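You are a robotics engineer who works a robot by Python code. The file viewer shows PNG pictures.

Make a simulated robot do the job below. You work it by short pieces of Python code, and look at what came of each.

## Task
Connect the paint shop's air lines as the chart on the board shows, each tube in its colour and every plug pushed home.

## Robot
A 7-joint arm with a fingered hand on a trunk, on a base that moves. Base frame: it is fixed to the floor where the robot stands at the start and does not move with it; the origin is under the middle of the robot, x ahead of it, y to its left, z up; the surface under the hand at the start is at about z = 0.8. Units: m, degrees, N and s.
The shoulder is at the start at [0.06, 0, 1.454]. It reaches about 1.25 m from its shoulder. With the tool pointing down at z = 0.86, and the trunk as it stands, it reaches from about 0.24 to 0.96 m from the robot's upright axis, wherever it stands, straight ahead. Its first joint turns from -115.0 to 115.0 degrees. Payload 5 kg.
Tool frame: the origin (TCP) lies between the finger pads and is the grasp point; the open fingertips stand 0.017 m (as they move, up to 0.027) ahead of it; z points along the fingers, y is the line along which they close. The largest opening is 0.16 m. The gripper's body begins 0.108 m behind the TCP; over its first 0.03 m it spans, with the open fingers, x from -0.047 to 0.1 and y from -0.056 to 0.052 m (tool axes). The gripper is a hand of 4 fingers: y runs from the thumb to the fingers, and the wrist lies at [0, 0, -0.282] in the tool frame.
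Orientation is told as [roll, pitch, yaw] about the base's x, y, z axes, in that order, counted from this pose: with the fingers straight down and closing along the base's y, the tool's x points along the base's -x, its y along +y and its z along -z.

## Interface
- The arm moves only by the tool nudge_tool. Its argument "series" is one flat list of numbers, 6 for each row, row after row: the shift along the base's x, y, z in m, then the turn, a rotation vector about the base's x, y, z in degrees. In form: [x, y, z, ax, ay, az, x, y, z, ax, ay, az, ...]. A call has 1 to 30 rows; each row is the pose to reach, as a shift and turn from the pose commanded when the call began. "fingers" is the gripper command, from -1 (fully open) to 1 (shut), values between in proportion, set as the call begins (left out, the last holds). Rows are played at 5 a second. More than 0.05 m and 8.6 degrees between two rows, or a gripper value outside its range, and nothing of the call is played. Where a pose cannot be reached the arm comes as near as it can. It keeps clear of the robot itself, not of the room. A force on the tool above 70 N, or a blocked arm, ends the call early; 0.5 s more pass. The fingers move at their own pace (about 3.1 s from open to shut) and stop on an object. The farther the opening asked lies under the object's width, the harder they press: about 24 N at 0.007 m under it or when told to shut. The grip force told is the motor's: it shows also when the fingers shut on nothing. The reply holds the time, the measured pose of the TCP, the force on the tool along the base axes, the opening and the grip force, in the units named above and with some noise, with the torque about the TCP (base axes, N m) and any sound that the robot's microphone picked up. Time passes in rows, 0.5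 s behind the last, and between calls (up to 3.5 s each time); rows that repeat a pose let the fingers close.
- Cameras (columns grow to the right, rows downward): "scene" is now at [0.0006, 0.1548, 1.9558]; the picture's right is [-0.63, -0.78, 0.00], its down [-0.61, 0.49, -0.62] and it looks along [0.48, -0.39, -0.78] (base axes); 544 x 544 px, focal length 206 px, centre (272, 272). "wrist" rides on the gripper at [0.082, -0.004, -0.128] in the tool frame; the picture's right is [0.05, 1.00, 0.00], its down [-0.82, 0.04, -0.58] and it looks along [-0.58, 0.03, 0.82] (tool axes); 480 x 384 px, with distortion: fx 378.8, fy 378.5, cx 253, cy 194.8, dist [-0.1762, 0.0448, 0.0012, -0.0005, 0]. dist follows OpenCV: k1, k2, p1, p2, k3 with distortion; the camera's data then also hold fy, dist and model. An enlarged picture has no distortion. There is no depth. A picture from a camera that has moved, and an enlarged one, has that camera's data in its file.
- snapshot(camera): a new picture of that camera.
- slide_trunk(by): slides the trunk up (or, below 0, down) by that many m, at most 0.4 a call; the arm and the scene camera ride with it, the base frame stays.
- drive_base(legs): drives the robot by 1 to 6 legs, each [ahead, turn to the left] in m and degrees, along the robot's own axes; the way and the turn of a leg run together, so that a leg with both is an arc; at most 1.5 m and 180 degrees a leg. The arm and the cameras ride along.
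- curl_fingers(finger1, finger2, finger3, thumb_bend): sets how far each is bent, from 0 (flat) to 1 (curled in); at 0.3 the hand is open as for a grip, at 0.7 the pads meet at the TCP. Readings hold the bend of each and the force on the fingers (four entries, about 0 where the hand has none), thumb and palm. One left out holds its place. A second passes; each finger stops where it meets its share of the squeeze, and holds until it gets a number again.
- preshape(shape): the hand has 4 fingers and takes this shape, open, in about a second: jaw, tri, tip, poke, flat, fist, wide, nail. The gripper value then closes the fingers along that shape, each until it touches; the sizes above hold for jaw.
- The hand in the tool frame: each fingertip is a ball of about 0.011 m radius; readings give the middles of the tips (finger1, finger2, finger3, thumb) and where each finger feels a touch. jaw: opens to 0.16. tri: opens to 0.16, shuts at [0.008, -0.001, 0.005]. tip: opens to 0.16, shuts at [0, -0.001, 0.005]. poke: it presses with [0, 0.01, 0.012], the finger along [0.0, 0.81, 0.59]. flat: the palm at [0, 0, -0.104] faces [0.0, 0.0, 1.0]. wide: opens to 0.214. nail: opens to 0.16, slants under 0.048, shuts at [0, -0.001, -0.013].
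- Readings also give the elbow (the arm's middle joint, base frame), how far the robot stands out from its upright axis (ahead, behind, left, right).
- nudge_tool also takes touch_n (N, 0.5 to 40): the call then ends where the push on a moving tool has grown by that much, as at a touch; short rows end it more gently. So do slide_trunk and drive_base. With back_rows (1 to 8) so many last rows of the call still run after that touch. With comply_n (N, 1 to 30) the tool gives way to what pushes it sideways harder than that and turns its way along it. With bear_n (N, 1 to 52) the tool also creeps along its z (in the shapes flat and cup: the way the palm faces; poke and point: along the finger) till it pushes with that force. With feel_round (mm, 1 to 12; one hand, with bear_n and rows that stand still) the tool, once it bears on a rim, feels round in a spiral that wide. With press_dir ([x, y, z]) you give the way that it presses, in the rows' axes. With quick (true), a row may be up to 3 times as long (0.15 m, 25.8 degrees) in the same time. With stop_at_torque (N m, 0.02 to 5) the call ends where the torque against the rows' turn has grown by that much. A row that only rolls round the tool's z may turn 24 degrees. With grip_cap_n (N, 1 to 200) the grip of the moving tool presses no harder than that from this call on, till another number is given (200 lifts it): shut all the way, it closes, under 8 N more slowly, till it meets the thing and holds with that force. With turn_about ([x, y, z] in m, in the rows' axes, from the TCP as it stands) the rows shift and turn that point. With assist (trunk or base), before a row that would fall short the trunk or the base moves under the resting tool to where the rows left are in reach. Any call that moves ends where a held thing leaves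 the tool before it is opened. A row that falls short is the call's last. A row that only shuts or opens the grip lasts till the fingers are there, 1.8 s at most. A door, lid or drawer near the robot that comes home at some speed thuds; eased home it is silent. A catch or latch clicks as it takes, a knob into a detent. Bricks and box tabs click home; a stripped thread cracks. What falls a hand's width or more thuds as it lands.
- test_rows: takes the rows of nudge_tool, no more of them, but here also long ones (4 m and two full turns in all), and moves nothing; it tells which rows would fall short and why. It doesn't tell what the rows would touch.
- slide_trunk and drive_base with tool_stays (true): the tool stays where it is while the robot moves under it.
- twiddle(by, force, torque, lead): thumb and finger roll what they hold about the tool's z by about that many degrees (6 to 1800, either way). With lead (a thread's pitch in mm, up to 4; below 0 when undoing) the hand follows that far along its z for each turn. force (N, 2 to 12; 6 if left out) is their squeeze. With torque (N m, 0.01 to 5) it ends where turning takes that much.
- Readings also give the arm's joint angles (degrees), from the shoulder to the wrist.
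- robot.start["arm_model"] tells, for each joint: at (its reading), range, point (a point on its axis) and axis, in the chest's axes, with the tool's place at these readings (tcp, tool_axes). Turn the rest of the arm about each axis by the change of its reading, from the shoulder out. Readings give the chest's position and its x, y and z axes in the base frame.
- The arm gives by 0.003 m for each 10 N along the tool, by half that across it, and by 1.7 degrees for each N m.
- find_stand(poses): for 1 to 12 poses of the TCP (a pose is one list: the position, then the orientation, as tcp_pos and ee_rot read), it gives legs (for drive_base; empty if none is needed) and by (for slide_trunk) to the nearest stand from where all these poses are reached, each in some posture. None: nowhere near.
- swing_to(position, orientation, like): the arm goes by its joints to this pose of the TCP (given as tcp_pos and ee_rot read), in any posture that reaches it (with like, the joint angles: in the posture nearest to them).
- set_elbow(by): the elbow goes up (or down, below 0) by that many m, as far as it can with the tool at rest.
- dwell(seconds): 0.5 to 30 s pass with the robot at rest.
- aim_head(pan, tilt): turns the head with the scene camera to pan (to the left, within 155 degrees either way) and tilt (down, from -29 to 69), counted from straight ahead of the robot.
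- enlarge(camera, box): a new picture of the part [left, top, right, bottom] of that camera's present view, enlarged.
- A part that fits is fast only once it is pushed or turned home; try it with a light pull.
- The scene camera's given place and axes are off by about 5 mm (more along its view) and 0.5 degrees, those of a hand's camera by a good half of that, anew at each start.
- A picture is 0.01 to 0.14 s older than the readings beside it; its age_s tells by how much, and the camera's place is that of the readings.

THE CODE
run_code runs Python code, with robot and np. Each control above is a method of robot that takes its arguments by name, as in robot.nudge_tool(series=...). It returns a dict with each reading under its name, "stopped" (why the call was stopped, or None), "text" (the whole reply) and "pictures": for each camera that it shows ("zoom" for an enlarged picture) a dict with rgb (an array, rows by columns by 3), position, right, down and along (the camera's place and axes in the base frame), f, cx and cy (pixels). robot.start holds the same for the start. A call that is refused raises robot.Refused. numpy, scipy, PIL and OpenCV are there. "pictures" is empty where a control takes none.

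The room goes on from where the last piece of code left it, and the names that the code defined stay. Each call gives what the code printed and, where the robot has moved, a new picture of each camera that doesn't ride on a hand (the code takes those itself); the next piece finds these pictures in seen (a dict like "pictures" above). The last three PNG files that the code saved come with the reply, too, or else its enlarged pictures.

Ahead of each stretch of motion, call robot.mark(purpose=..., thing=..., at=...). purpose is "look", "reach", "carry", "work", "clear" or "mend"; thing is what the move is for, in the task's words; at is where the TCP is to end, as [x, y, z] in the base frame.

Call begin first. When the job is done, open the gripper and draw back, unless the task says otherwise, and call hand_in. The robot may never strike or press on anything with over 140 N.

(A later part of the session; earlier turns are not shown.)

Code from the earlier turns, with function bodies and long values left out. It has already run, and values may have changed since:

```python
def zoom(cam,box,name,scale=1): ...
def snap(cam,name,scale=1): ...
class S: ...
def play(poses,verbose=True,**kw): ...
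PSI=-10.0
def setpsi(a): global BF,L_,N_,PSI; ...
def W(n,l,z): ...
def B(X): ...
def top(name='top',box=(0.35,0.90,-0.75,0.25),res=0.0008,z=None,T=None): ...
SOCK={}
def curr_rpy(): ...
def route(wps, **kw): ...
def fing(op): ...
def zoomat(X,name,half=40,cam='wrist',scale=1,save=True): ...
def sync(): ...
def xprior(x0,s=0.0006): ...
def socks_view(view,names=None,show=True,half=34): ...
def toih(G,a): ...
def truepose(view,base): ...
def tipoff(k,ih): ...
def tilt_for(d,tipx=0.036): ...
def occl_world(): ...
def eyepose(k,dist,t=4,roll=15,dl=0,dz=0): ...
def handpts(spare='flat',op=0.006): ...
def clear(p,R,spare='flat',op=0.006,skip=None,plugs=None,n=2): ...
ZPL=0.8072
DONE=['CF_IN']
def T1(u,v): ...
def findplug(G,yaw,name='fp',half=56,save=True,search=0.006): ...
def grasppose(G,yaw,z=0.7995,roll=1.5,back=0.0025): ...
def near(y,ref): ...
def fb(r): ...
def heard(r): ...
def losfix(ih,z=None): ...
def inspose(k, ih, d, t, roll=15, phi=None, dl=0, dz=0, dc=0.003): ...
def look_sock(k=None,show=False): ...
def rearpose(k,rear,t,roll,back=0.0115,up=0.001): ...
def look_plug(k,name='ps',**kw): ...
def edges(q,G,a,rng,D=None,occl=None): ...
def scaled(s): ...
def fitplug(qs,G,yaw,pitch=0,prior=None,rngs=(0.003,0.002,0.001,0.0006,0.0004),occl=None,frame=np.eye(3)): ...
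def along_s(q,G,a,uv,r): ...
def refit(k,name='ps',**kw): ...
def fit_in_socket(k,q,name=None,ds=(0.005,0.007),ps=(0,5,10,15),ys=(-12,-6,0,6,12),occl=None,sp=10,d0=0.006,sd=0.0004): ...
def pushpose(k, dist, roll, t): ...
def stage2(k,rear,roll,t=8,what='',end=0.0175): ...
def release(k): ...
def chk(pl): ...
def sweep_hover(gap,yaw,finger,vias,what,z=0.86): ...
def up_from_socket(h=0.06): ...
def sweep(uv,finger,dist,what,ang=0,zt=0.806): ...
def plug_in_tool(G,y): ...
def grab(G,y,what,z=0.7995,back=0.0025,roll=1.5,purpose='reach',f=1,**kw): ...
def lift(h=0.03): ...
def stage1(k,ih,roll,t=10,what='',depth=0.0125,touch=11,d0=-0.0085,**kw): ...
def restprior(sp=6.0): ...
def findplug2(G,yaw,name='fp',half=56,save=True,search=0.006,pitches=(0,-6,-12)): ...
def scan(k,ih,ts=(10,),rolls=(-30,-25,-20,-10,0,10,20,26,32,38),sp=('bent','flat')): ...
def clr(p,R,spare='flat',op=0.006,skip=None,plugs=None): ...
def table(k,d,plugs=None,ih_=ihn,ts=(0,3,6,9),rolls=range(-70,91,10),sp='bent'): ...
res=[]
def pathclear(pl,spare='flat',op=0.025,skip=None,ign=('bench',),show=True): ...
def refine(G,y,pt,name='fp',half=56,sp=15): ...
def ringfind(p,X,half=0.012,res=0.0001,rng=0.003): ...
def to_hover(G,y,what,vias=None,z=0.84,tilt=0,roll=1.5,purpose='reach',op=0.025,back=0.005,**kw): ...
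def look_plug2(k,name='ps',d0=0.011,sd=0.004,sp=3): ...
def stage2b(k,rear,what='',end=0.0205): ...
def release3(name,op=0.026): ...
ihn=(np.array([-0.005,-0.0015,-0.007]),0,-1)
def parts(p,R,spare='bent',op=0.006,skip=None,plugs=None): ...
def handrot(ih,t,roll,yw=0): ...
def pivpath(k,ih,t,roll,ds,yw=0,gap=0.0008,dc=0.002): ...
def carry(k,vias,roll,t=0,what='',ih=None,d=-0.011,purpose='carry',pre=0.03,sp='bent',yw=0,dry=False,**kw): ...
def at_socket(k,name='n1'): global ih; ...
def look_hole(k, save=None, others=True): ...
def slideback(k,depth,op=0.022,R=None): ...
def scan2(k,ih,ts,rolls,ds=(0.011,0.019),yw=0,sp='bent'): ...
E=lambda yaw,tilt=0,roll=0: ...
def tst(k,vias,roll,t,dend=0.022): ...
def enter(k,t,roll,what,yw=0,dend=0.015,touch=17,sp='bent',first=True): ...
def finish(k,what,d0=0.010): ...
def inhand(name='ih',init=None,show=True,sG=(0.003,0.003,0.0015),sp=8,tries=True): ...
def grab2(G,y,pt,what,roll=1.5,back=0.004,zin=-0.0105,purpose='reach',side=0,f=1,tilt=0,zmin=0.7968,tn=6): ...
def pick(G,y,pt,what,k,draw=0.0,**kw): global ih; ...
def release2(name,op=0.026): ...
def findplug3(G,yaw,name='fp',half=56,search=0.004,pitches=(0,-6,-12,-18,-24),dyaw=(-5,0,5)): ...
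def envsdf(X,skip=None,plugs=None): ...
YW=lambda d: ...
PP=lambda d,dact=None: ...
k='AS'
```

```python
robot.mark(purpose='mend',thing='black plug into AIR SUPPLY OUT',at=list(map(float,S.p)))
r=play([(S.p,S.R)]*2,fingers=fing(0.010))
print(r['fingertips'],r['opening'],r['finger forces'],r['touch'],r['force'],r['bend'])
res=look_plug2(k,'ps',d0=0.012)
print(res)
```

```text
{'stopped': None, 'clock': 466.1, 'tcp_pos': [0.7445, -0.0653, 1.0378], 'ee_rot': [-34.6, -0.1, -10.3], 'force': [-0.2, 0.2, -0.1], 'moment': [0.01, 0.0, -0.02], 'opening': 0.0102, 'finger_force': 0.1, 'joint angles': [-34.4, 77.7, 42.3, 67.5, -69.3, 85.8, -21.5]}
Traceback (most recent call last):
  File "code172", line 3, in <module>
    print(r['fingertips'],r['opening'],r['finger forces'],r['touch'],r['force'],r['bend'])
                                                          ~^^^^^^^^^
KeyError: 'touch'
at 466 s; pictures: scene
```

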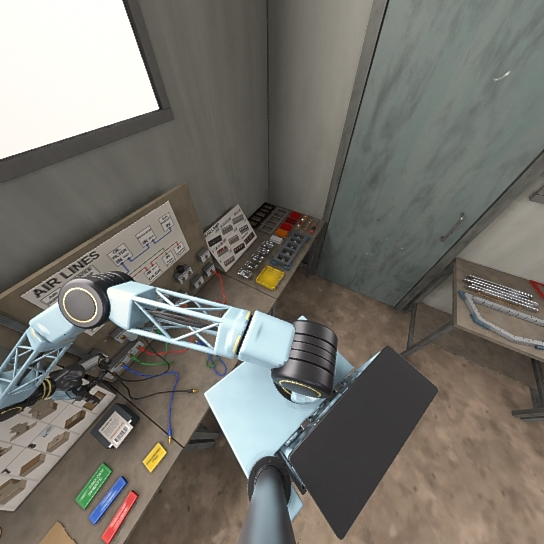

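```python
print(r['fingertips'],r['opening'],r['finger forces'],r['force'],r['bend'])
res=look_plug2(k,'ps',d0=0.012)
print(res)
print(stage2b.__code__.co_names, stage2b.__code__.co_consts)
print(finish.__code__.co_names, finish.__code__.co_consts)
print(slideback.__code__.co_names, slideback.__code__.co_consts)
```

```text
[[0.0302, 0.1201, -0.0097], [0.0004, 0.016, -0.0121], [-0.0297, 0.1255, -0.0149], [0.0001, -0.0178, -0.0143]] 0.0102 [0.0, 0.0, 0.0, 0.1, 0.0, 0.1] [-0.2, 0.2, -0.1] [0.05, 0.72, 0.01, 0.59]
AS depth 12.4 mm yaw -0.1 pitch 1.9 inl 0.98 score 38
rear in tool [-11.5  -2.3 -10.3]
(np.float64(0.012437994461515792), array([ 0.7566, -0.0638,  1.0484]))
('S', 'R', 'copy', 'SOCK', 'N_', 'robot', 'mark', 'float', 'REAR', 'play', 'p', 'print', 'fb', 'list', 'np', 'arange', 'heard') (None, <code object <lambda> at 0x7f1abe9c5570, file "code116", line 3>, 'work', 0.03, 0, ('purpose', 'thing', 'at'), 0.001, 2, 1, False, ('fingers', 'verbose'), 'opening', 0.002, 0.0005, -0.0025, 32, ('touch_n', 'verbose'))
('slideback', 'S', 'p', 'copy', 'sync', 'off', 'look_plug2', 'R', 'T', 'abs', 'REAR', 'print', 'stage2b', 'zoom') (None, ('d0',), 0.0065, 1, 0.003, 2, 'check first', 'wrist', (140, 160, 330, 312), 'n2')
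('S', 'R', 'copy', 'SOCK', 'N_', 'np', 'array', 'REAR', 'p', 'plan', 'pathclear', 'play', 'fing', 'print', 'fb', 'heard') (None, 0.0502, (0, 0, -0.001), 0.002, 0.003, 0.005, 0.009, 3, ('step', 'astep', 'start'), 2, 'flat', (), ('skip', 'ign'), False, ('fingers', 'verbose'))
at 466 s; pictures: ps.png
```

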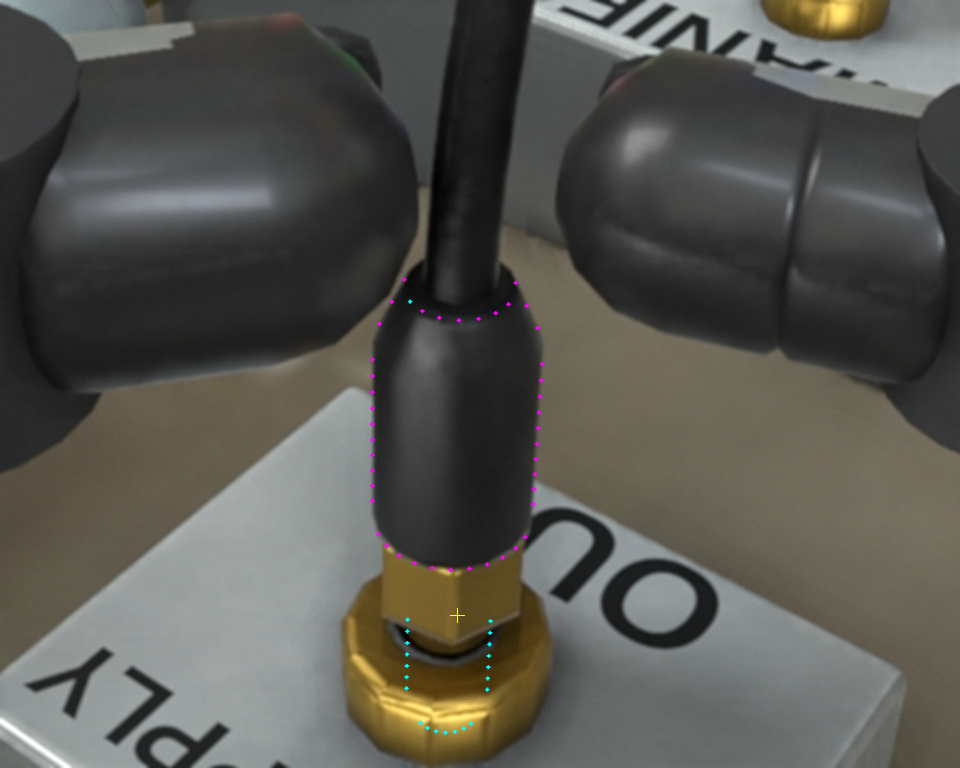

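```python
def stage2c(k,rear,depth,what,op=0.0045,touch=28,extra=0.0035,dry=False):
    R=S.R.copy()
    tgt=lambda x: rear-R@np.array([0,-0.0010,-0.0125])+N_*x   # x: ball centre ahead of the plug's rear face (now)
    x0=float((S.p-tgt(0))@N_)
    xe=(0.018-depth)+extra
    pre=[(tgt(x),R) for x in (x0+0.0005,min(x0+0.002,-0.008),-0.008)] if x0<-0.009 else [(tgt(x0),R)]*2
    xs=np.arange(max(-0.007,x0+0.001),xe+1e-6,0.001)
    pl=[(tgt(x),R) for x in xs]
    pathclear(pre+pl,'flat',0.005,skip=k,ign=())
    if dry: return
    robot.mark(purpose='work',thing=what,at=list(map(float,pl[-1][0])))
    r=play(pre,fingers=fing(op),verbose=False); print(fb(r))
    if r['stopped']: return r
    r=play(pl,touch_n=touch,verbose=False); print(fb(r),heard(r))
    zoom('wrist',(140,160,330,312),'n2')
    return r
sync()
dep,rear=res
print(S.off, S.R.T@(rear-S.p))
stage2c(k,rear,dep,'black plug into AIR SUPPLY OUT',dry=True)
```

```text
[ 0.0015 -0.0005 -0.0004] [-0.0099 -0.0023 -0.0109]
clear 26 25 25 24 23 22 21 20 19 19 18 17 16 15 15 14 13 12 12 11 pipe
at 466 s; pictures: none, as the robot has not moved
```

```python
import dis
dis.dis(sync)
print(S.p, S.last['tcp_pos'], S.off)
dis.dis(play)
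```

```text
14           RESUME                   0

 15           LOAD_GLOBAL              0 (robot)
              LOAD_ATTR                3 (snapshot + NULL|self)
              LOAD_CONST               1 ('wrist')
              LOAD_CONST               2 (('camera',))
              CALL_KW                  1
              LOAD_CONST               3 ('pictures')
              BINARY_SUBSCR
              LOAD_CONST               1 ('wrist')
              BINARY_SUBSCR
              STORE_FAST               0 (p)
              LOAD_GLOBAL              5 (toolof + NULL)
              LOAD_FAST                0 (p)
              CALL                     1
              UNPACK_SEQUENCE          2
              LOAD_GLOBAL              6 (S)
              STORE_ATTR               4 (p)
              LOAD_GLOBAL              6 (S)
              STORE_ATTR               5 (R)
              LOAD_GLOBAL             13 (curr_rpy + NULL)
              CALL                     0
              LOAD_GLOBAL              6 (S)
              STORE_ATTR               7 (rpy)
              LOAD_FAST                0 (p)
              RETURN_VALUE
[ 0.7461 -0.0663  1.0381] [0.7445, -0.0653, 1.0378] [ 0.0015 -0.0005 -0.0004]
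  --           MAKE_CELL                2 (kw)

  50           RESUME                   0

  51           LOAD_CONST               0 (None)
               STORE_FAST               3 (r)

  52           LOAD_FAST                0 (poses)
               TO_BOOL
               POP_JUMP_IF_FALSE      219 (to L6)

  53   L1:     LOAD_FAST                0 (poses)
               LOAD_CONST               0 (None)
               LOAD_CONST               1 (30)
               BINARY_SLICE
               LOAD_FAST                0 (poses)
               LOAD_CONST               1 (30)
               LOAD_CONST               0 (None)
               BINARY_SLICE
               STORE_FAST_STORE_FAST    4 (poses, ch)

  54           LOAD_GLOBAL              0 (robot)
               LOAD_ATTR                2 (nudge_tool)
               PUSH_NULL
               LOAD_CONST              13 (())
               LOAD_CONST               2 ('series')
               LOAD_GLOBAL              5 (rows_of + NULL)
               LOAD_FAST                4 (ch)
               CALL                     1
               BUILD_MAP                1
               LOAD_DEREF               2 (kw)
               DICT_MERGE               1
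               CALL_FUNCTION_EX         1
               STORE_FAST_LOAD_FAST    51 (r, r)
               LOAD_GLOBAL              6 (S)
               STORE_ATTR               4 (last)

  55           LOAD_FAST                3 (r)
               LOAD_CONST               3 ('stopped')
               BINARY_SUBSCR
               TO_BOOL
               POP_JUMP_IF_TRUE        26 (to L2)
               LOAD_GLOBAL             11 (any + NULL)
               LOAD_FAST                2 (kw)
               BUILD_TUPLE              1
               LOAD_CONST               4 (<code object <genexpr> at 0x7f1acf1abc30, file "code3", line 55>)
               MAKE_FUNCTION
               SET_FUNCTION_ATTRIBUTE   8 (closure)
               LOAD_CONST               5 (('bear_n', 'comply_n'))
               GET_ITER
               CALL                     0
               CALL                     1
               TO_BOOL
               POP_JUMP_IF_FALSE       68 (to L4)

  56   L2:     LOAD_GLOBAL             12 (np)
               LOAD_ATTR               15 (array + NULL|self)
               LOAD_FAST                3 (r)
               LOAD_CONST               6 ('tcp_pos')
               BINARY_SUBSCR
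               CALL                     1
               LOAD_GLOBAL              6 (S)
               STORE_ATTR               8 (p)
               LOAD_GLOBAL             19 (Rof + NULL)
               LOAD_FAST                3 (r)
               LOAD_CONST               7 ('ee_rot')
               BINARY_SUBSCR
               CALL                     1
               LOAD_GLOBAL              6 (S)
               STORE_ATTR              10 (R)

  57           LOAD_FAST                3 (r)
               LOAD_CONST               3 ('stopped')
               BINARY_SUBSCR
               TO_BOOL
               POP_JUMP_IF_FALSE        1 (to L3)
               JUMP_FORWARD            64 (to L6)
       L3:     JUMP_FORWARD            54 (to L5)

  58   L4:     LOAD_GLOBAL             12 (np)
               LOAD_ATTR               15 (array + NULL|self)
               LOAD_FAST                4 (ch)
               LOAD_CONST               8 (-1)
               BINARY_SUBSCR
               LOAD_CONST               9 (0)
               BINARY_SUBSCR
               CALL                     1
               LOAD_FAST                4 (ch)
               LOAD_CONST               8 (-1)
               BINARY_SUBSCR
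               LOAD_CONST              10 (1)
               BINARY_SUBSCR
               SWAP                     2
               LOAD_GLOBAL              6 (S)
               STORE_ATTR               8 (p)
               LOAD_GLOBAL              6 (S)
               STORE_ATTR              10 (R)

  52   L5:     LOAD_FAST                0 (poses)
               TO_BOOL
               POP_JUMP_IF_FALSE        2 (to L6)
               JUMP_BACKWARD          219 (to L1)

  59   L6:     LOAD_FAST                1 (verbose)
               TO_BOOL
               POP_JUMP_IF_FALSE       31 (to L9)
               LOAD_GLOBAL             23 (print + NULL)
               LOAD_FAST                1 (verbose)
               LOAD_CONST              11 (2)
               COMPARE_OP              88 (bool(==))
               POP_JUMP_IF_FALSE        5 (to L7)
               LOAD_FAST                3 (r)
               LOAD_CONST              12 ('text')
               BINARY_SUBSCR
               JUMP_FORWARD            10 (to L8)
       L7:     LOAD_GLOBAL             25 (brief + NULL)
               LOAD_FAST                3 (r)
               CALL                     1
       L8:     CALL                     1
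               POP_TOP

  60   L9:     LOAD_FAST                3 (r)
               RETURN_VALUE

Disassembly of <code object <genexpr> at 0x7f1acf1abc30, file "code3", line 55>:
  --           COPY_FREE_VARS           1

  55           RETURN_GENERATOR
               POP_TOP
       L1:     RESUME                   0
               LOAD_FAST                0 (.0)
               GET_ITER
       L2:     FOR_ITER                 9 (to L3)
               STORE_FAST_LOAD_FAST    17 (k, k)
               LOAD_DEREF               2 (kw)
               CONTAINS_OP              0
               YIELD_VALUE              0
               RESUME                   5
               POP_TOP
               JUMP_BACKWARD           11 (to L2)
       L3:     END_FOR
               POP_TOP
               RETURN_CONST             0 (None)

  --   L4:     CALL_INTRINSIC_1         3 (INTRINSIC_STOPITERATION_ERROR)
               RERAISE                  1
ExceptionTable:
  L1 to L4 -> L4 [0] lasti
at 466 s; pictures: none, as the robot has not moved
```

```python
r=stage2c(k,rear,dep,'black plug into AIR SUPPLY OUT')
print(r['text'][-400:])
```

```text
clear 26 25 25 24 23 22 21 20 19 19 18 17 16 15 15 14 13 12 12 11 pipe
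{'stopped': None, 'tcp_pos': [0.7451, -0.0671, 1.0386], 'force': [-0.9, 0.6, 0.2], 'opening': 0.0044, 'finger_force': 4.8, 'finger forces': [0.0, 0.0, 0.1, 0.1, 0.0, 0.1], 'bend': [0.1, 0.74, 0.09, 0.87], 'touch': None}
{'stopped': None, 'tcp_pos': [0.7584, -0.0678, 1.0398], 'force': [-8.9, 0.8, 4.7], 'opening': 0.0055, 'finger_force': 4.1, 'finger forces': [0.0, 6.8, 0.0, 0.1, 9.5, 0.1], 'bend': [0.1, 0.73, 0.1, 0.59], 'touch': [None, [-0.0008, 0.006, -0.0099], None, [-0.0011, -0.0071, -0.0102]]} None
09, 1.5134]
joints allow a turn about the tool's z of: [250.0, -150.0]
trunk travel left (down, up): [-0.801, 0.189]
robot x, y, heading: [-0.0346, -0.2178, -31.9]
stands out: [0.628, 0.31, 0.746, 0.35]
chest position: [-0.0352, -0.2164, 1.4457]
chest axes: [[0.8514, -0.5246, 0.0006], [0.5246, 0.8514, 0.0], [-0.0005, 0.0003, 1.0]]
head pan, tilt: [-38.8, 51.6]
stops so far: 1, the hardest at 127 N
at 471 s; pictures: scene, n2.png
```

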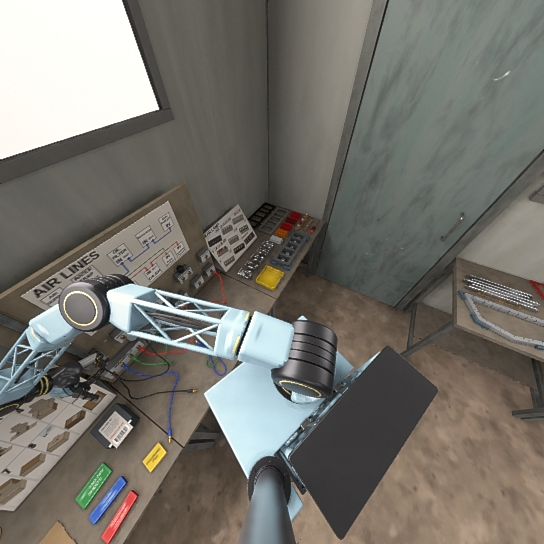

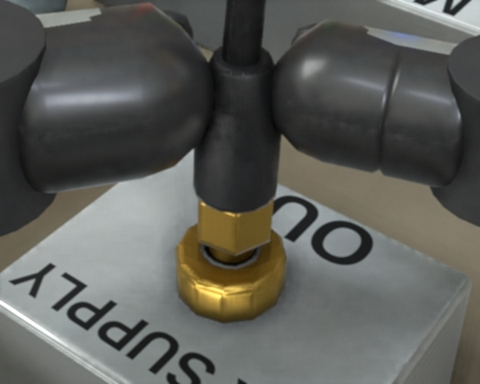

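```python
R=S.R.copy()
tgt=lambda x: rear-R@np.array([0,-0.0010,-0.0118])+N_*x
x0=float((S.p-tgt(0))@N_); print(x0)
robot.mark(purpose='mend',thing='black plug into AIR SUPPLY OUT',at=list(map(float,tgt(0))))
r=play([(tgt(x0-0.0012),R),(tgt(x0-0.0015),R),(tgt(x0-0.004),R),(tgt(0.002),R),(tgt(0.0),R)],fingers=fing(0.013),verbose=False); print(fb(r))
sync()
res=look_plug2(k,'ps',d0=0.012)
print(S.R.T@(res[1]-S.p))
```

```text
0.008994641146351174
{'stopped': None, 'tcp_pos': [0.7533, -0.0681, 1.038], 'force': [-0.3, 0.4, 0.4], 'opening': 0.0151, 'finger_force': 0.1, 'finger forces': [0.1, 0.0, 0.1, 0.1, 0.1, 0.0], 'bend': [0.05, 0.72, 0.07, 0.57], 'touch': None}
AS depth 12.5 mm yaw 1.1 pitch 4.1 inl 0.95 score 37
rear in tool [-2.6 -0.7 -9.3]
[-0.0026 -0.0007 -0.0093]
at 473 s; pictures: scene, ps.png
```

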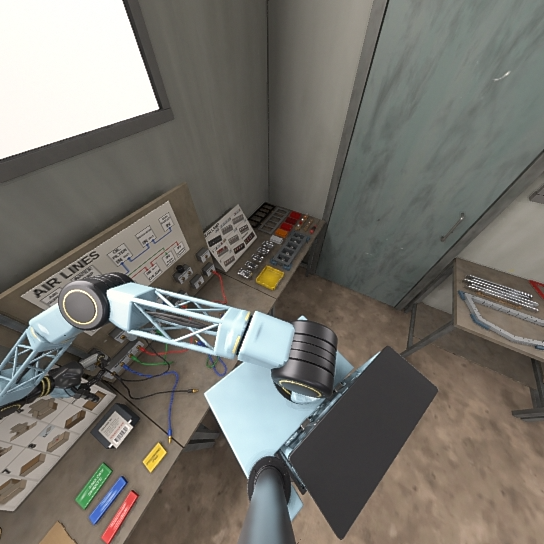

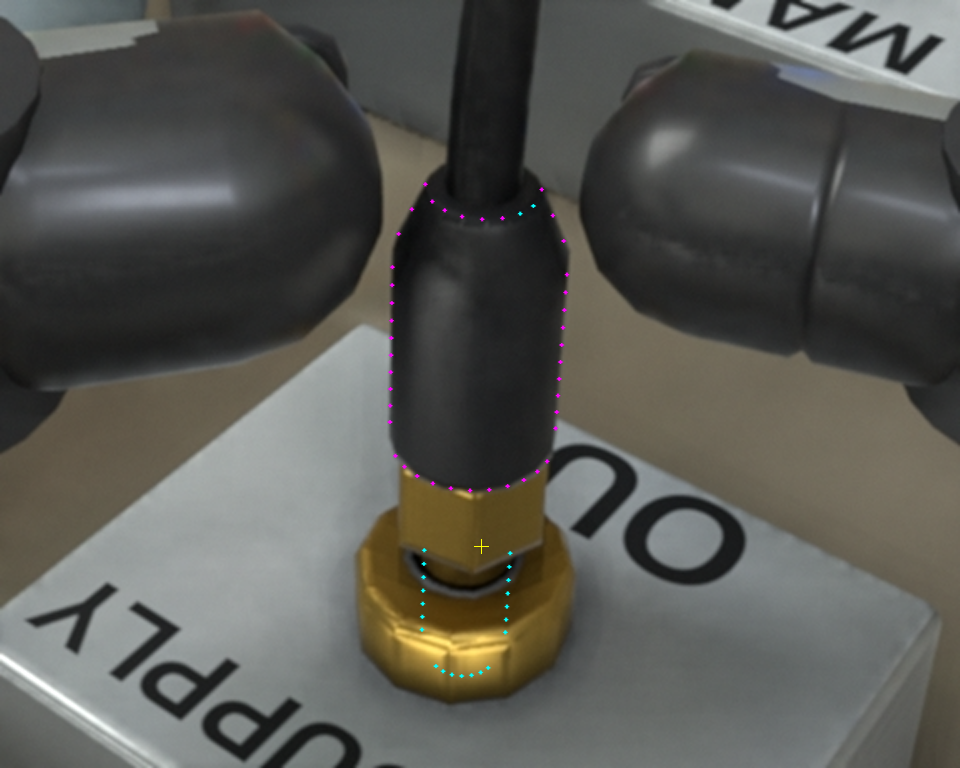

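```python
look_hole(k,save='lh')
dep,rear=res
ax=SOCK[k]+S.off*0-N_*(0.0502-dep)
print('axis rear in tool',S.R.T@(ax-S.p)*1000,'rear-axis (n,l,z)',(B(rear)-B(ax))*1000, S.off, B(SOCK[k]))
print(S.last['fingertips'])
dis.dis(look_hole)
```

```text
1
                JUMP_BACKWARD          364 (to L1)

   4   L17:     END_FOR
                POP_TOP

  15            LOAD_GLOBAL             10 (np)
                LOAD_ATTR               31 (eye + NULL|self)
                LOAD_CONST              20 (3)
                CALL                     1
                LOAD_CONST              21 (0.0015)
                BINARY_OP               11 (/)
                BUILD_LIST               1
                STORE_FAST              14 (A)
                LOAD_GLOBAL             10 (np)
                LOAD_ATTR               33 (zeros + NULL|self)
                LOAD_CONST              20 (3)
                CALL                     1
                BUILD_LIST               1
                STORE_FAST              15 (b)

  16            LOAD_FAST                5 (rows)
                GET_ITER
       L18:     FOR_ITER               129 (to L21)
                UNPACK_SEQUENCE          5
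                STORE_FAST_STORE_FAST  122 (n_, u)
                STORE_FAST              16 (o)
                STORE_FAST              17 (s)
                STORE_FAST              18 (dist)

  17            LOAD_GLOBAL             10 (np)
                LOAD_ATTR               31 (eye + NULL|self)
                LOAD_CONST              20 (3)
                CALL                     1
                LOAD_GLOBAL             10 (np)
                LOAD_ATTR               35 (outer + NULL|self)
                LOAD_FAST_LOAD_FAST    170 (u, u)
                CALL                     2
                BINARY_OP               10 (-)
                STORE_FAST              19 (M)
                LOAD_CONST              15 (1)
                LOAD_GLOBAL             10 (np)
                LOAD_ATTR               37 (hypot + NULL|self)
                LOAD_FAST_LOAD_FAST    112 (n_, k)
                COMPARE_OP              88 (bool(==))
                POP_JUMP_IF_FALSE        2 (to L19)
                LOAD_CONST              22 (3e-05)
                JUMP_FORWARD             1 (to L20)
       L19:     LOAD_CONST              23 (0.00025)
       L20:     LOAD_FAST               18 (dist)
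                LOAD_CONST              24 (0.002)
                BINARY_OP                5 (*)
                CALL                     2
                BINARY_OP               11 (/)
                STORE_FAST              20 (w)
                LOAD_FAST               14 (A)
                LOAD_ATTR               29 (append + NULL|self)
                LOAD_FAST               19 (M)
                LOAD_FAST               20 (w)
                BINARY_OP                5 (*)
                CALL                     1
                POP_TOP
                LOAD_FAST               15 (b)
                LOAD_ATTR               29 (append + NULL|self)
                LOAD_FAST               19 (M)
                LOAD_FAST               16 (o)
                BINARY_OP                4 (@)
                LOAD_FAST               20 (w)
                BINARY_OP                5 (*)
                CALL                     1
                POP_TOP
                JUMP_BACKWARD          131 (to L18)

  16   L21:     END_FOR
                POP_TOP

  18            LOAD_GLOBAL             10 (np)
                LOAD_ATTR               12 (linalg)
                LOAD_ATTR               39 (lstsq + NULL|self)
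                LOAD_GLOBAL             10 (np)
                LOAD_ATTR               41 (vstack + NULL|self)
                LOAD_FAST               14 (A)
                CALL                     1
                LOAD_GLOBAL             10 (np)
                LOAD_ATTR               43 (concatenate + NULL|self)
                LOAD_FAST               15 (b)
                CALL                     1
                LOAD_CONST               0 (None)
                LOAD_CONST              25 (('rcond',))
                CALL_KW                  3
                LOAD_CONST               1 (0)
                BINARY_SUBSCR
                STORE_FAST              16 (o)

  19            LOAD_GLOBAL             45 (print + NULL)
                LOAD_CONST              26 ('holes')
                LOAD_FAST                5 (rows)
                GET_ITER
                LOAD_FAST_AND_CLEAR      7 (n_)
                LOAD_FAST_AND_CLEAR     10 (u)
                LOAD_FAST_AND_CLEAR     21 (o_)
                LOAD_FAST_AND_CLEAR     17 (s)
                LOAD_FAST_AND_CLEAR     22 (_)
                SWAP                     6
       L22:     BUILD_LIST               0
                SWAP                     2
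                GET_ITER
       L23:     FOR_ITER                67 (to L24)
                UNPACK_SEQUENCE          5
                STORE_FAST_STORE_FAST  122 (n_, u)
                STORE_FAST              21 (o_)
                STORE_FAST              17 (s)
                STORE_FAST              22 (_)
                LOAD_FAST                7 (n_)
                LOAD_GLOBAL             47 (round + NULL)
                LOAD_FAST               17 (s)
                LOAD_CONST              16 (2)
                CALL                     2
                LOAD_GLOBAL             49 (B + NULL)
                LOAD_FAST               21 (o_)
                CALL                     1
                LOAD_CONST              27 (1000)
                BINARY_OP                5 (*)
                LOAD_ATTR               47 (round + NULL|self)
                LOAD_CONST              15 (1)
                CALL                     1
                LOAD_CONST              15 (1)
                LOAD_CONST               0 (None)
                BINARY_SLICE
                LOAD_ATTR               51 (tolist + NULL|self)
                CALL                     0
                BUILD_TUPLE              3
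                LIST_APPEND              2
                JUMP_BACKWARD           69 (to L23)
       L24:     END_FOR
                POP_TOP
       L25:     SWAP                     6
                STORE_FAST              22 (_)
                STORE_FAST              17 (s)
                STORE_FAST              21 (o_)
                STORE_FAST              10 (u)
                STORE_FAST               7 (n_)
                LOAD_CONST              28 ('offset')
                LOAD_GLOBAL             49 (B + NULL)
                LOAD_FAST               16 (o)
                CALL                     1
                LOAD_CONST              27 (1000)
                BINARY_OP                5 (*)
                LOAD_ATTR               47 (round + NULL|self)
                LOAD_CONST              15 (1)
                CALL                     1
                CALL                     4
                POP_TOP

  20            LOAD_FAST                6 (sk)
                LOAD_CONST              18 (0.15)
                COMPARE_OP             148 (bool(>))
                POP_JUMP_IF_FALSE       11 (to L26)
                LOAD_FAST               16 (o)
                LOAD_GLOBAL             52 (S)
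                STORE_ATTR              27 (off)

  21   L26:     LOAD_GLOBAL             52 (S)
                LOAD_ATTR               56 (p)
                LOAD_GLOBAL             52 (S)
                LOAD_ATTR               54 (off)
                BINARY_OP               10 (-)
                LOAD_GLOBAL             52 (S)
                STORE_ATTR              28 (p)
                LOAD_FAST                6 (sk)
                RETURN_VALUE

  --   L27:     SWAP                     2
                POP_TOP

  19            SWAP                     6
                STORE_FAST              22 (_)
                STORE_FAST              17 (s)
                STORE_FAST              21 (o_)
                STORE_FAST              10 (u)
                STORE_FAST               7 (n_)
                RERAISE                  0
ExceptionTable:
  L22 to L25 -> L27 [9]
at 473 s; pictures: lh.png
```

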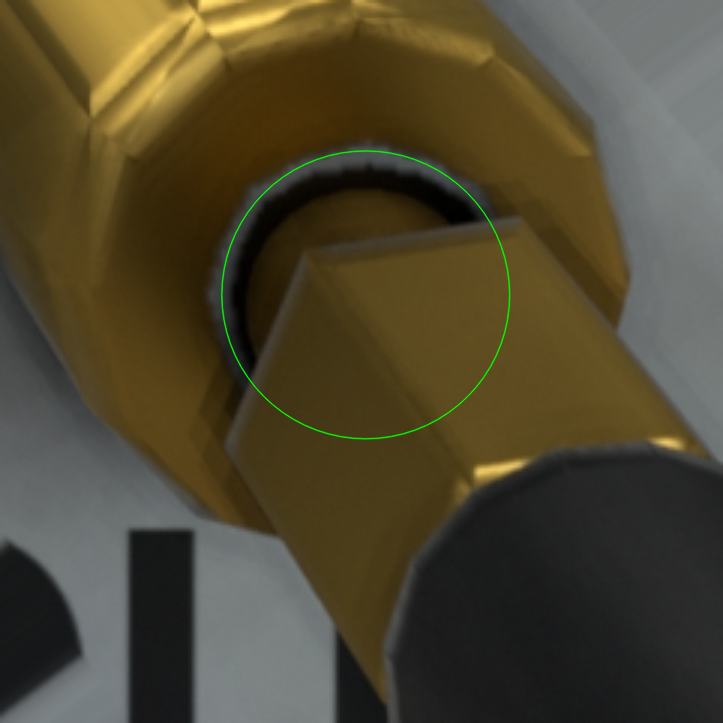

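```python
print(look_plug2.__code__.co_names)
look_hole(k)
print('S.p',S.p,'off',S.off)
res=look_plug2(k,'ps',d0=0.012)
print('S.p',S.p)
dep,rear=res
ax=SOCK[k]-N_*(0.0502-dep)
print('axis rear in tool',S.R.T@(ax-S.p)*1000,'rear in tool',S.R.T@(rear-S.p)*1000,'rear-axis (n,l,z)',(B(rear)-B(ax))*1000)
print(S.last['fingertips'])
```

```text
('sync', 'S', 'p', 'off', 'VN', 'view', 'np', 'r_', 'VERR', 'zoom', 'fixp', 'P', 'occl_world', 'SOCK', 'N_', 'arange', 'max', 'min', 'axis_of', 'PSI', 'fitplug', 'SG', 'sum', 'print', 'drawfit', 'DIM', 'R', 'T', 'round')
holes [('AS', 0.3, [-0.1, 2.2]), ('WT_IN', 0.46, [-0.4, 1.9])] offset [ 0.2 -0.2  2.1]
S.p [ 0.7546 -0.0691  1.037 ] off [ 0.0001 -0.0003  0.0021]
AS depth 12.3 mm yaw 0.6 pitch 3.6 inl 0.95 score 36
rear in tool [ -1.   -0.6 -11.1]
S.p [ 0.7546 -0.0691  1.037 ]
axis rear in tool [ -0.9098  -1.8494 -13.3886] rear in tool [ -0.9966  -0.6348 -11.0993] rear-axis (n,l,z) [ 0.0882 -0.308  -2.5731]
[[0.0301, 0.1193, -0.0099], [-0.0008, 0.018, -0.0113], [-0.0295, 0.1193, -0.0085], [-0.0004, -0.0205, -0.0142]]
at 473 s; pictures: ps.png
```

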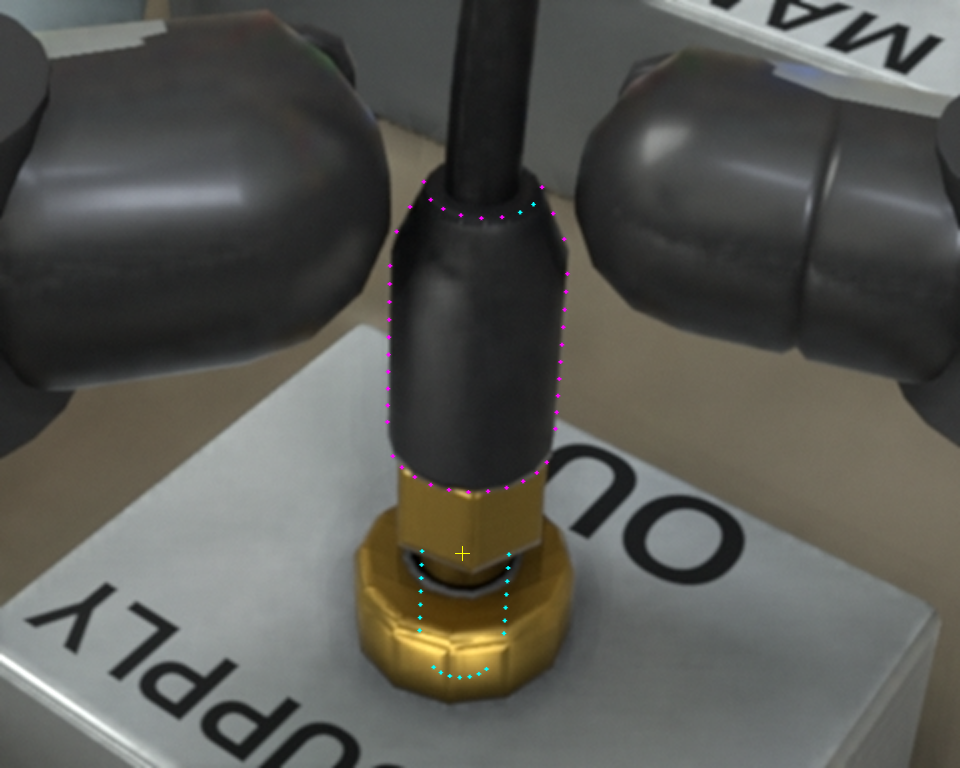

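```python
R=S.R.copy()
p0=S.p+R@np.array([0.0005,0.0004,0.002])
robot.mark(purpose='work',thing='black plug into AIR SUPPLY OUT',at=list(map(float,p0+N_*0.012)))
r=play([(p0,R),(p0,R),(p0,R)],fingers=1,verbose=False); print(fb(r),r['fingertips'])
zoom('wrist',(140,160,330,312),'n2',2)
```

```text
{'stopped': None, 'tcp_pos': [0.7521, -0.0698, 1.0368], 'force': [-2.2, -0.1, 0.9], 'opening': 0.0048, 'finger_force': 24.2, 'finger forces': [0.0, 16.9, 0.0, 0.1, 17.6, 0.0], 'bend': [0.1, 0.74, 0.14, 0.87], 'touch': [None, [-0.0031, 0.0041, -0.0134], None, [-0.0043, -0.0057, -0.0129]]} [[0.0308, 0.1144, -0.0072], [0.0001, 0.0112, -0.0129], [-0.0301, 0.1076, -0.0017], [-0.0006, -0.0152, -0.0153]]
at 474 s; pictures: scene, n2.png
```

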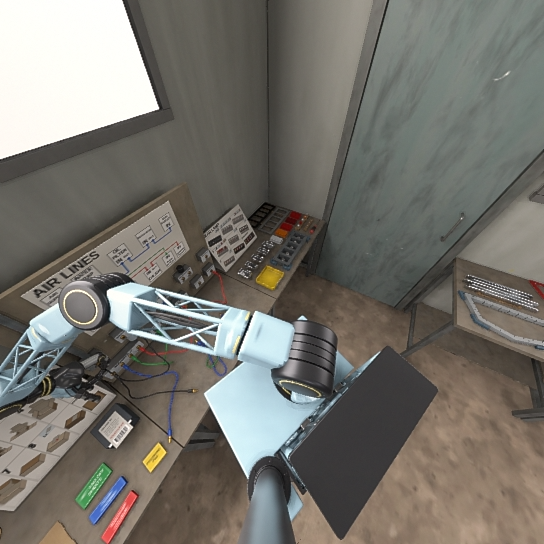

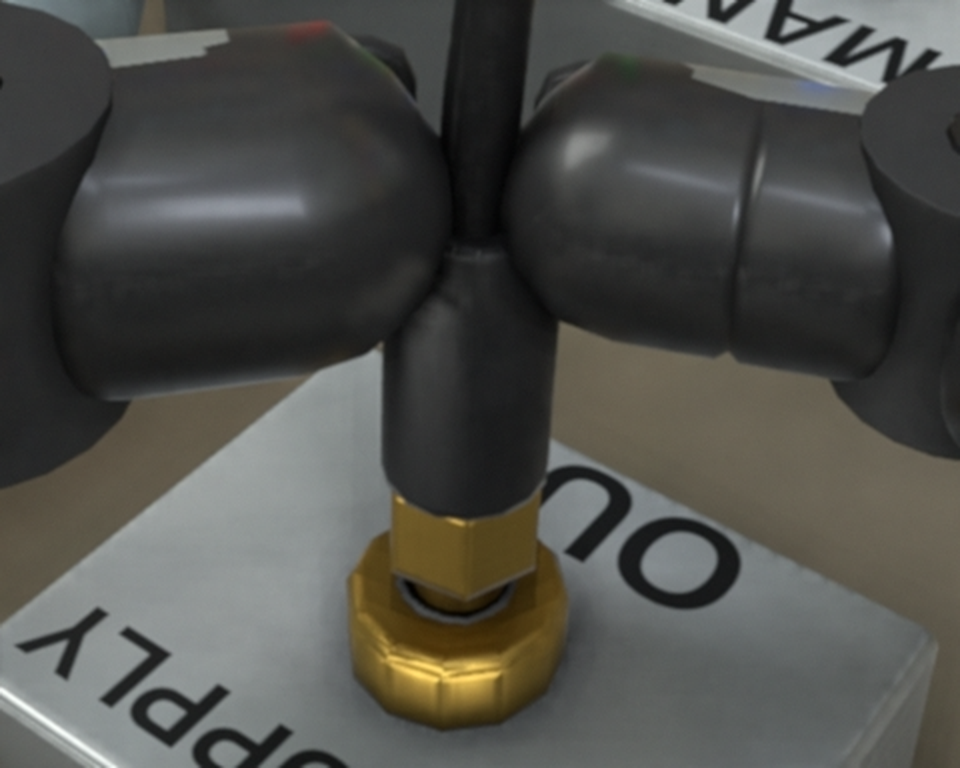

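```python
up=np.array([0,0,0.0024])
pl=[(p0+up*min(1,i/2)+N_*0.001*max(0,i-1),R) for i in range(1,15)]
pathclear(pl,'bent',0.005,skip=k,ign=())
r=play(pl,touch_n=30,verbose=False); print(fb(r),heard(r))
zoom('wrist',(140,160,330,312),'n2',2)
```

```text
clear 19 18 18 17 16 15 14 14 13 12 11 11 10 9 pipe
['heard: snap']
{'stopped': None, 'tcp_pos': [0.7584, -0.0693, 1.0389], 'force': [-21.5, 0.6, -0.2], 'opening': 0.0039, 'finger_force': 23.7, 'finger forces': [0.0, 20.2, 0.0, 0.1, 23.7, 0.0], 'bend': [0.28, 0.74, 0.22, 0.86], 'touch': [None, [-0.0028, 0.0053, -0.0119], None, [-0.0045, -0.0069, -0.0122]]} None
at 477 s; pictures: scene, n2.png
```

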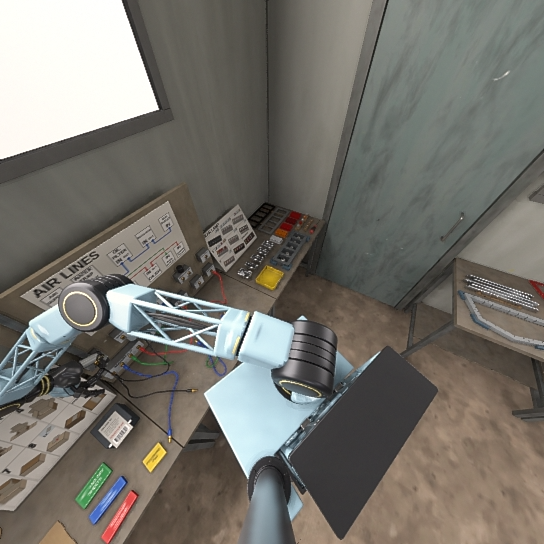

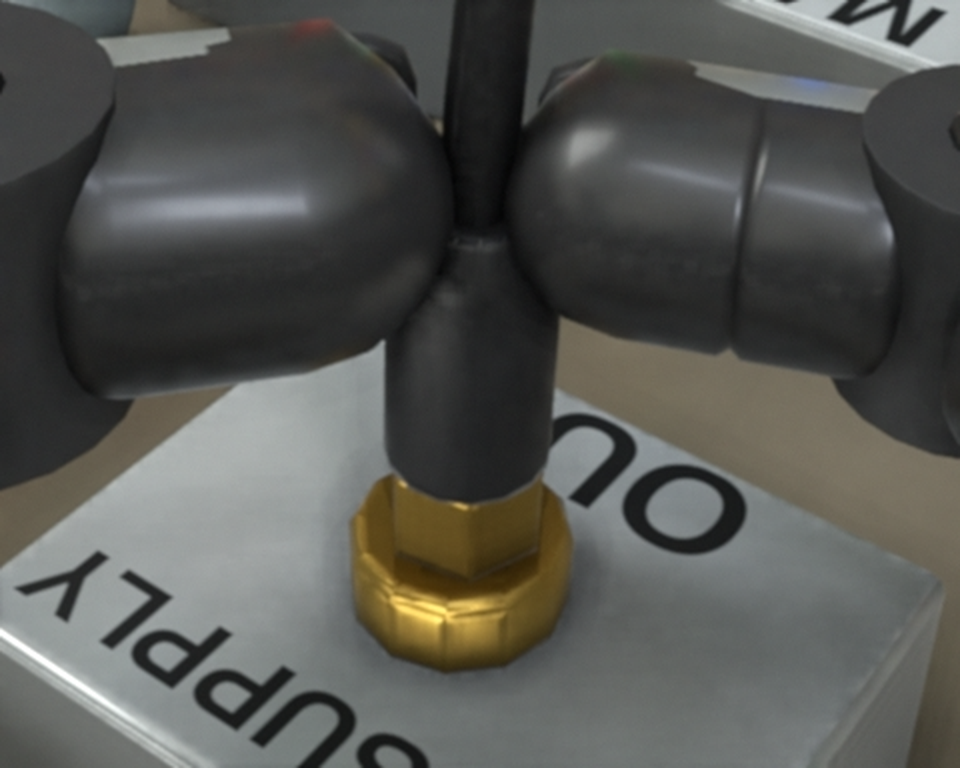

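```python
DONE.append('AS')
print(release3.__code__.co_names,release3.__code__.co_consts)
release3('black plug in AIR SUPPLY OUT')
top('t0')
print(B(S.p),curr_rpy())
```

```text
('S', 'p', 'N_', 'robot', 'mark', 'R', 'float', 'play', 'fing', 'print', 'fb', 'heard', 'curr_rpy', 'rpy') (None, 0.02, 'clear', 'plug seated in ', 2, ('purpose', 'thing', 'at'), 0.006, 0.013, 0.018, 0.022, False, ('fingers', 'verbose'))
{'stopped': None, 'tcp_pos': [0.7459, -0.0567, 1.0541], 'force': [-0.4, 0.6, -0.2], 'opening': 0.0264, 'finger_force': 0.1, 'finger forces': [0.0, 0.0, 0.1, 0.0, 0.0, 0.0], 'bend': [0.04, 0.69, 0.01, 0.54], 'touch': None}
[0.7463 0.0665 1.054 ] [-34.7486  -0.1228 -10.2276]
at 478 s; pictures: scene, t0.png
```

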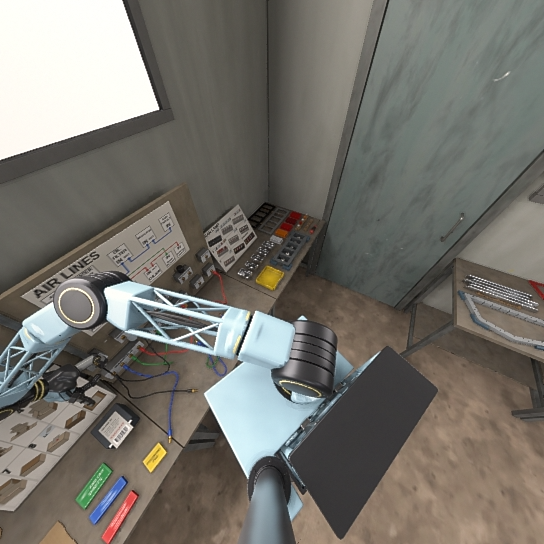

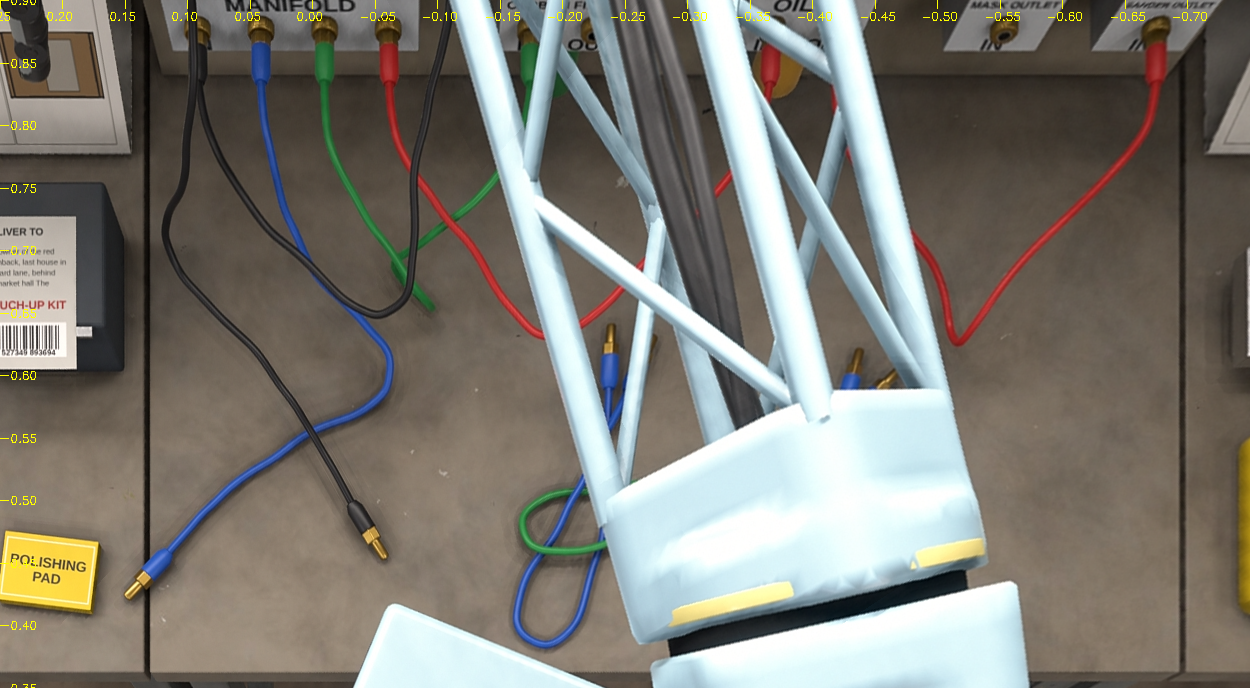

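```python
scan2('WT_IN',ihn,(0,3,6,9),(-70,-60,-55,-50,-45,-40,-30,-20,0,20,40,60,70),ds=(0.0,0.011,0.019))
def T3(u,v): return W(0.90-v*0.0008,0.25-u*0.0008,ZPL)
G=T3(360,515); y=PSI-148.6
G,y,pt=findplug3(G,y) if False else (G,y,0)
sync()
vias=[(W(0.69,0.06,1.09),E(-15,0,-25)),(W(0.56,0.0,1.05),E(-80,0,-5)),(W(0.49,-0.035,0.93),E(-140,0,1.5))]
pl=route(vias+[(W(0.49,-0.037,0.84),E(-148.6,0,1.5))])
print(chk(pl)); pathclear(pl)
```

```text
WT_IN t 0 -70:-14/-16/-14 -60:0/-6/-14 -55:5/-6/-12 -50:8/-0/-8 -45:11/-0/-8 -40:11/-0/-8 -30:7/-4/-11 -20:7/-1/-9 0:-6/-9/-9 20:-14/-18/-18 40:-1/-2/-2 60:13/9/7 70:10/3/1
WT_IN t 3 -70:-14/-14/-17 -60:0/-2/-8 -55:8/0/-8 -50:11/3/-5 -45:13/2/-6 -40:13/2/-6 -30:11/0/-8 -20:5/-1/-9 0:-6/-10/-10 20:-13/-17/-18 40:1/-1/-2 60:15/12/8 70:17/8/2
WT_IN t 6 -70:-13/-15/-12 -60:0/1/-2 -55:8/6/-2 -50:12/5/-3 -45:14/4/-4 -40:14/3/-5 -30:9/1/-7 -20:3/-1/-9 0:-7/-10/-10 20:-11/-16/-18 40:3/-1/-2 60:18/14/11 70:22/14/6
WT_IN t 9 -70:-15/-16/-18 -60:0/1/0 -55:9/7/0 -50:13/7/-1 -45:15/6/-2 -40:13/5/-3 -30:7/2/-6 -20:1/-1/-8 0:-9/-10/-11 20:-9/-15/-18 40:5/-1/-2 60:19/14/12 70:23/18/12
True
clear 17 32 48 53 52 37 20 2 4 27 38 46 60 79 89 105 109 117 131 140 148 141 plugAS
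at 478 s; pictures: scene
```

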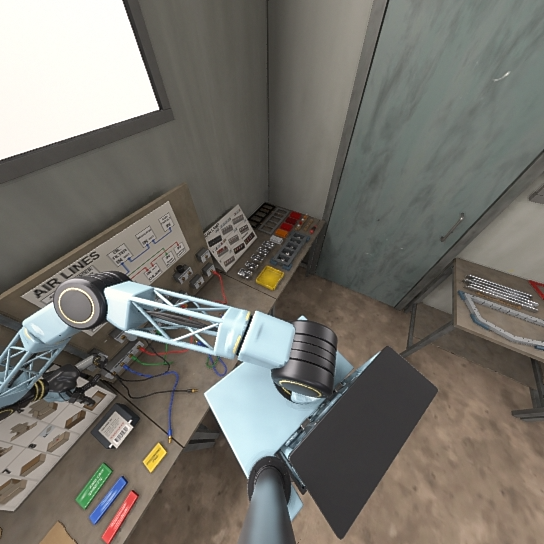

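```python
vias=[(W(0.68,0.06,1.11),E(-15,0,-25)),(W(0.54,0.0,1.08),E(-75,0,-5)),(W(0.49,-0.03,0.96),E(-135,0,1.5))]
pl=route(vias+[(W(0.49,-0.037,0.84),E(-148.6,0,1.5))])
ok=chk(pl); pathclear(pl)
if ok:
    to_hover(G,y,'black tube, plug for WATER TRAP IN',vias=vias)
    G,y,pt=findplug3(G,y)
    print(B(G),y-PSI,pt)
```

```text
clear 20 45 68 75 62 47 35 30 39 59 72 73 79 92 99 109 113 125 137 140 148 141 plugAS
clear 20 46 70 75 61 46 33 31 42 64 73 74 82 93 104 109 117 131 140 140 146 140 plugAS
22 {'stopped': None, 'clock': 483.5, 'tcp_pos': [0.4761, -0.1148, 0.8424], 'ee_rot': [1.5, 0.0, -158.1], 'force': [0.2, -0.6, -0.4], 'moment': [-0.01, 0.03, -0.01], 'opening': 0.0255, 'finger_force': 0.0, 'joint angles': [-60.6, 69.7, -12.3, 117.0, -58.6, -11.8, 150.7]}
plug [ 0.4822 -0.0381  0.8113] yaw -146.5 pitch -12.7 inl 0.94 score 50
[ 0.4822 -0.0381  0.8113] -146.4955231603596 -12.692222534688685
at 483 s; pictures: scene, n1.png, fp.png
```

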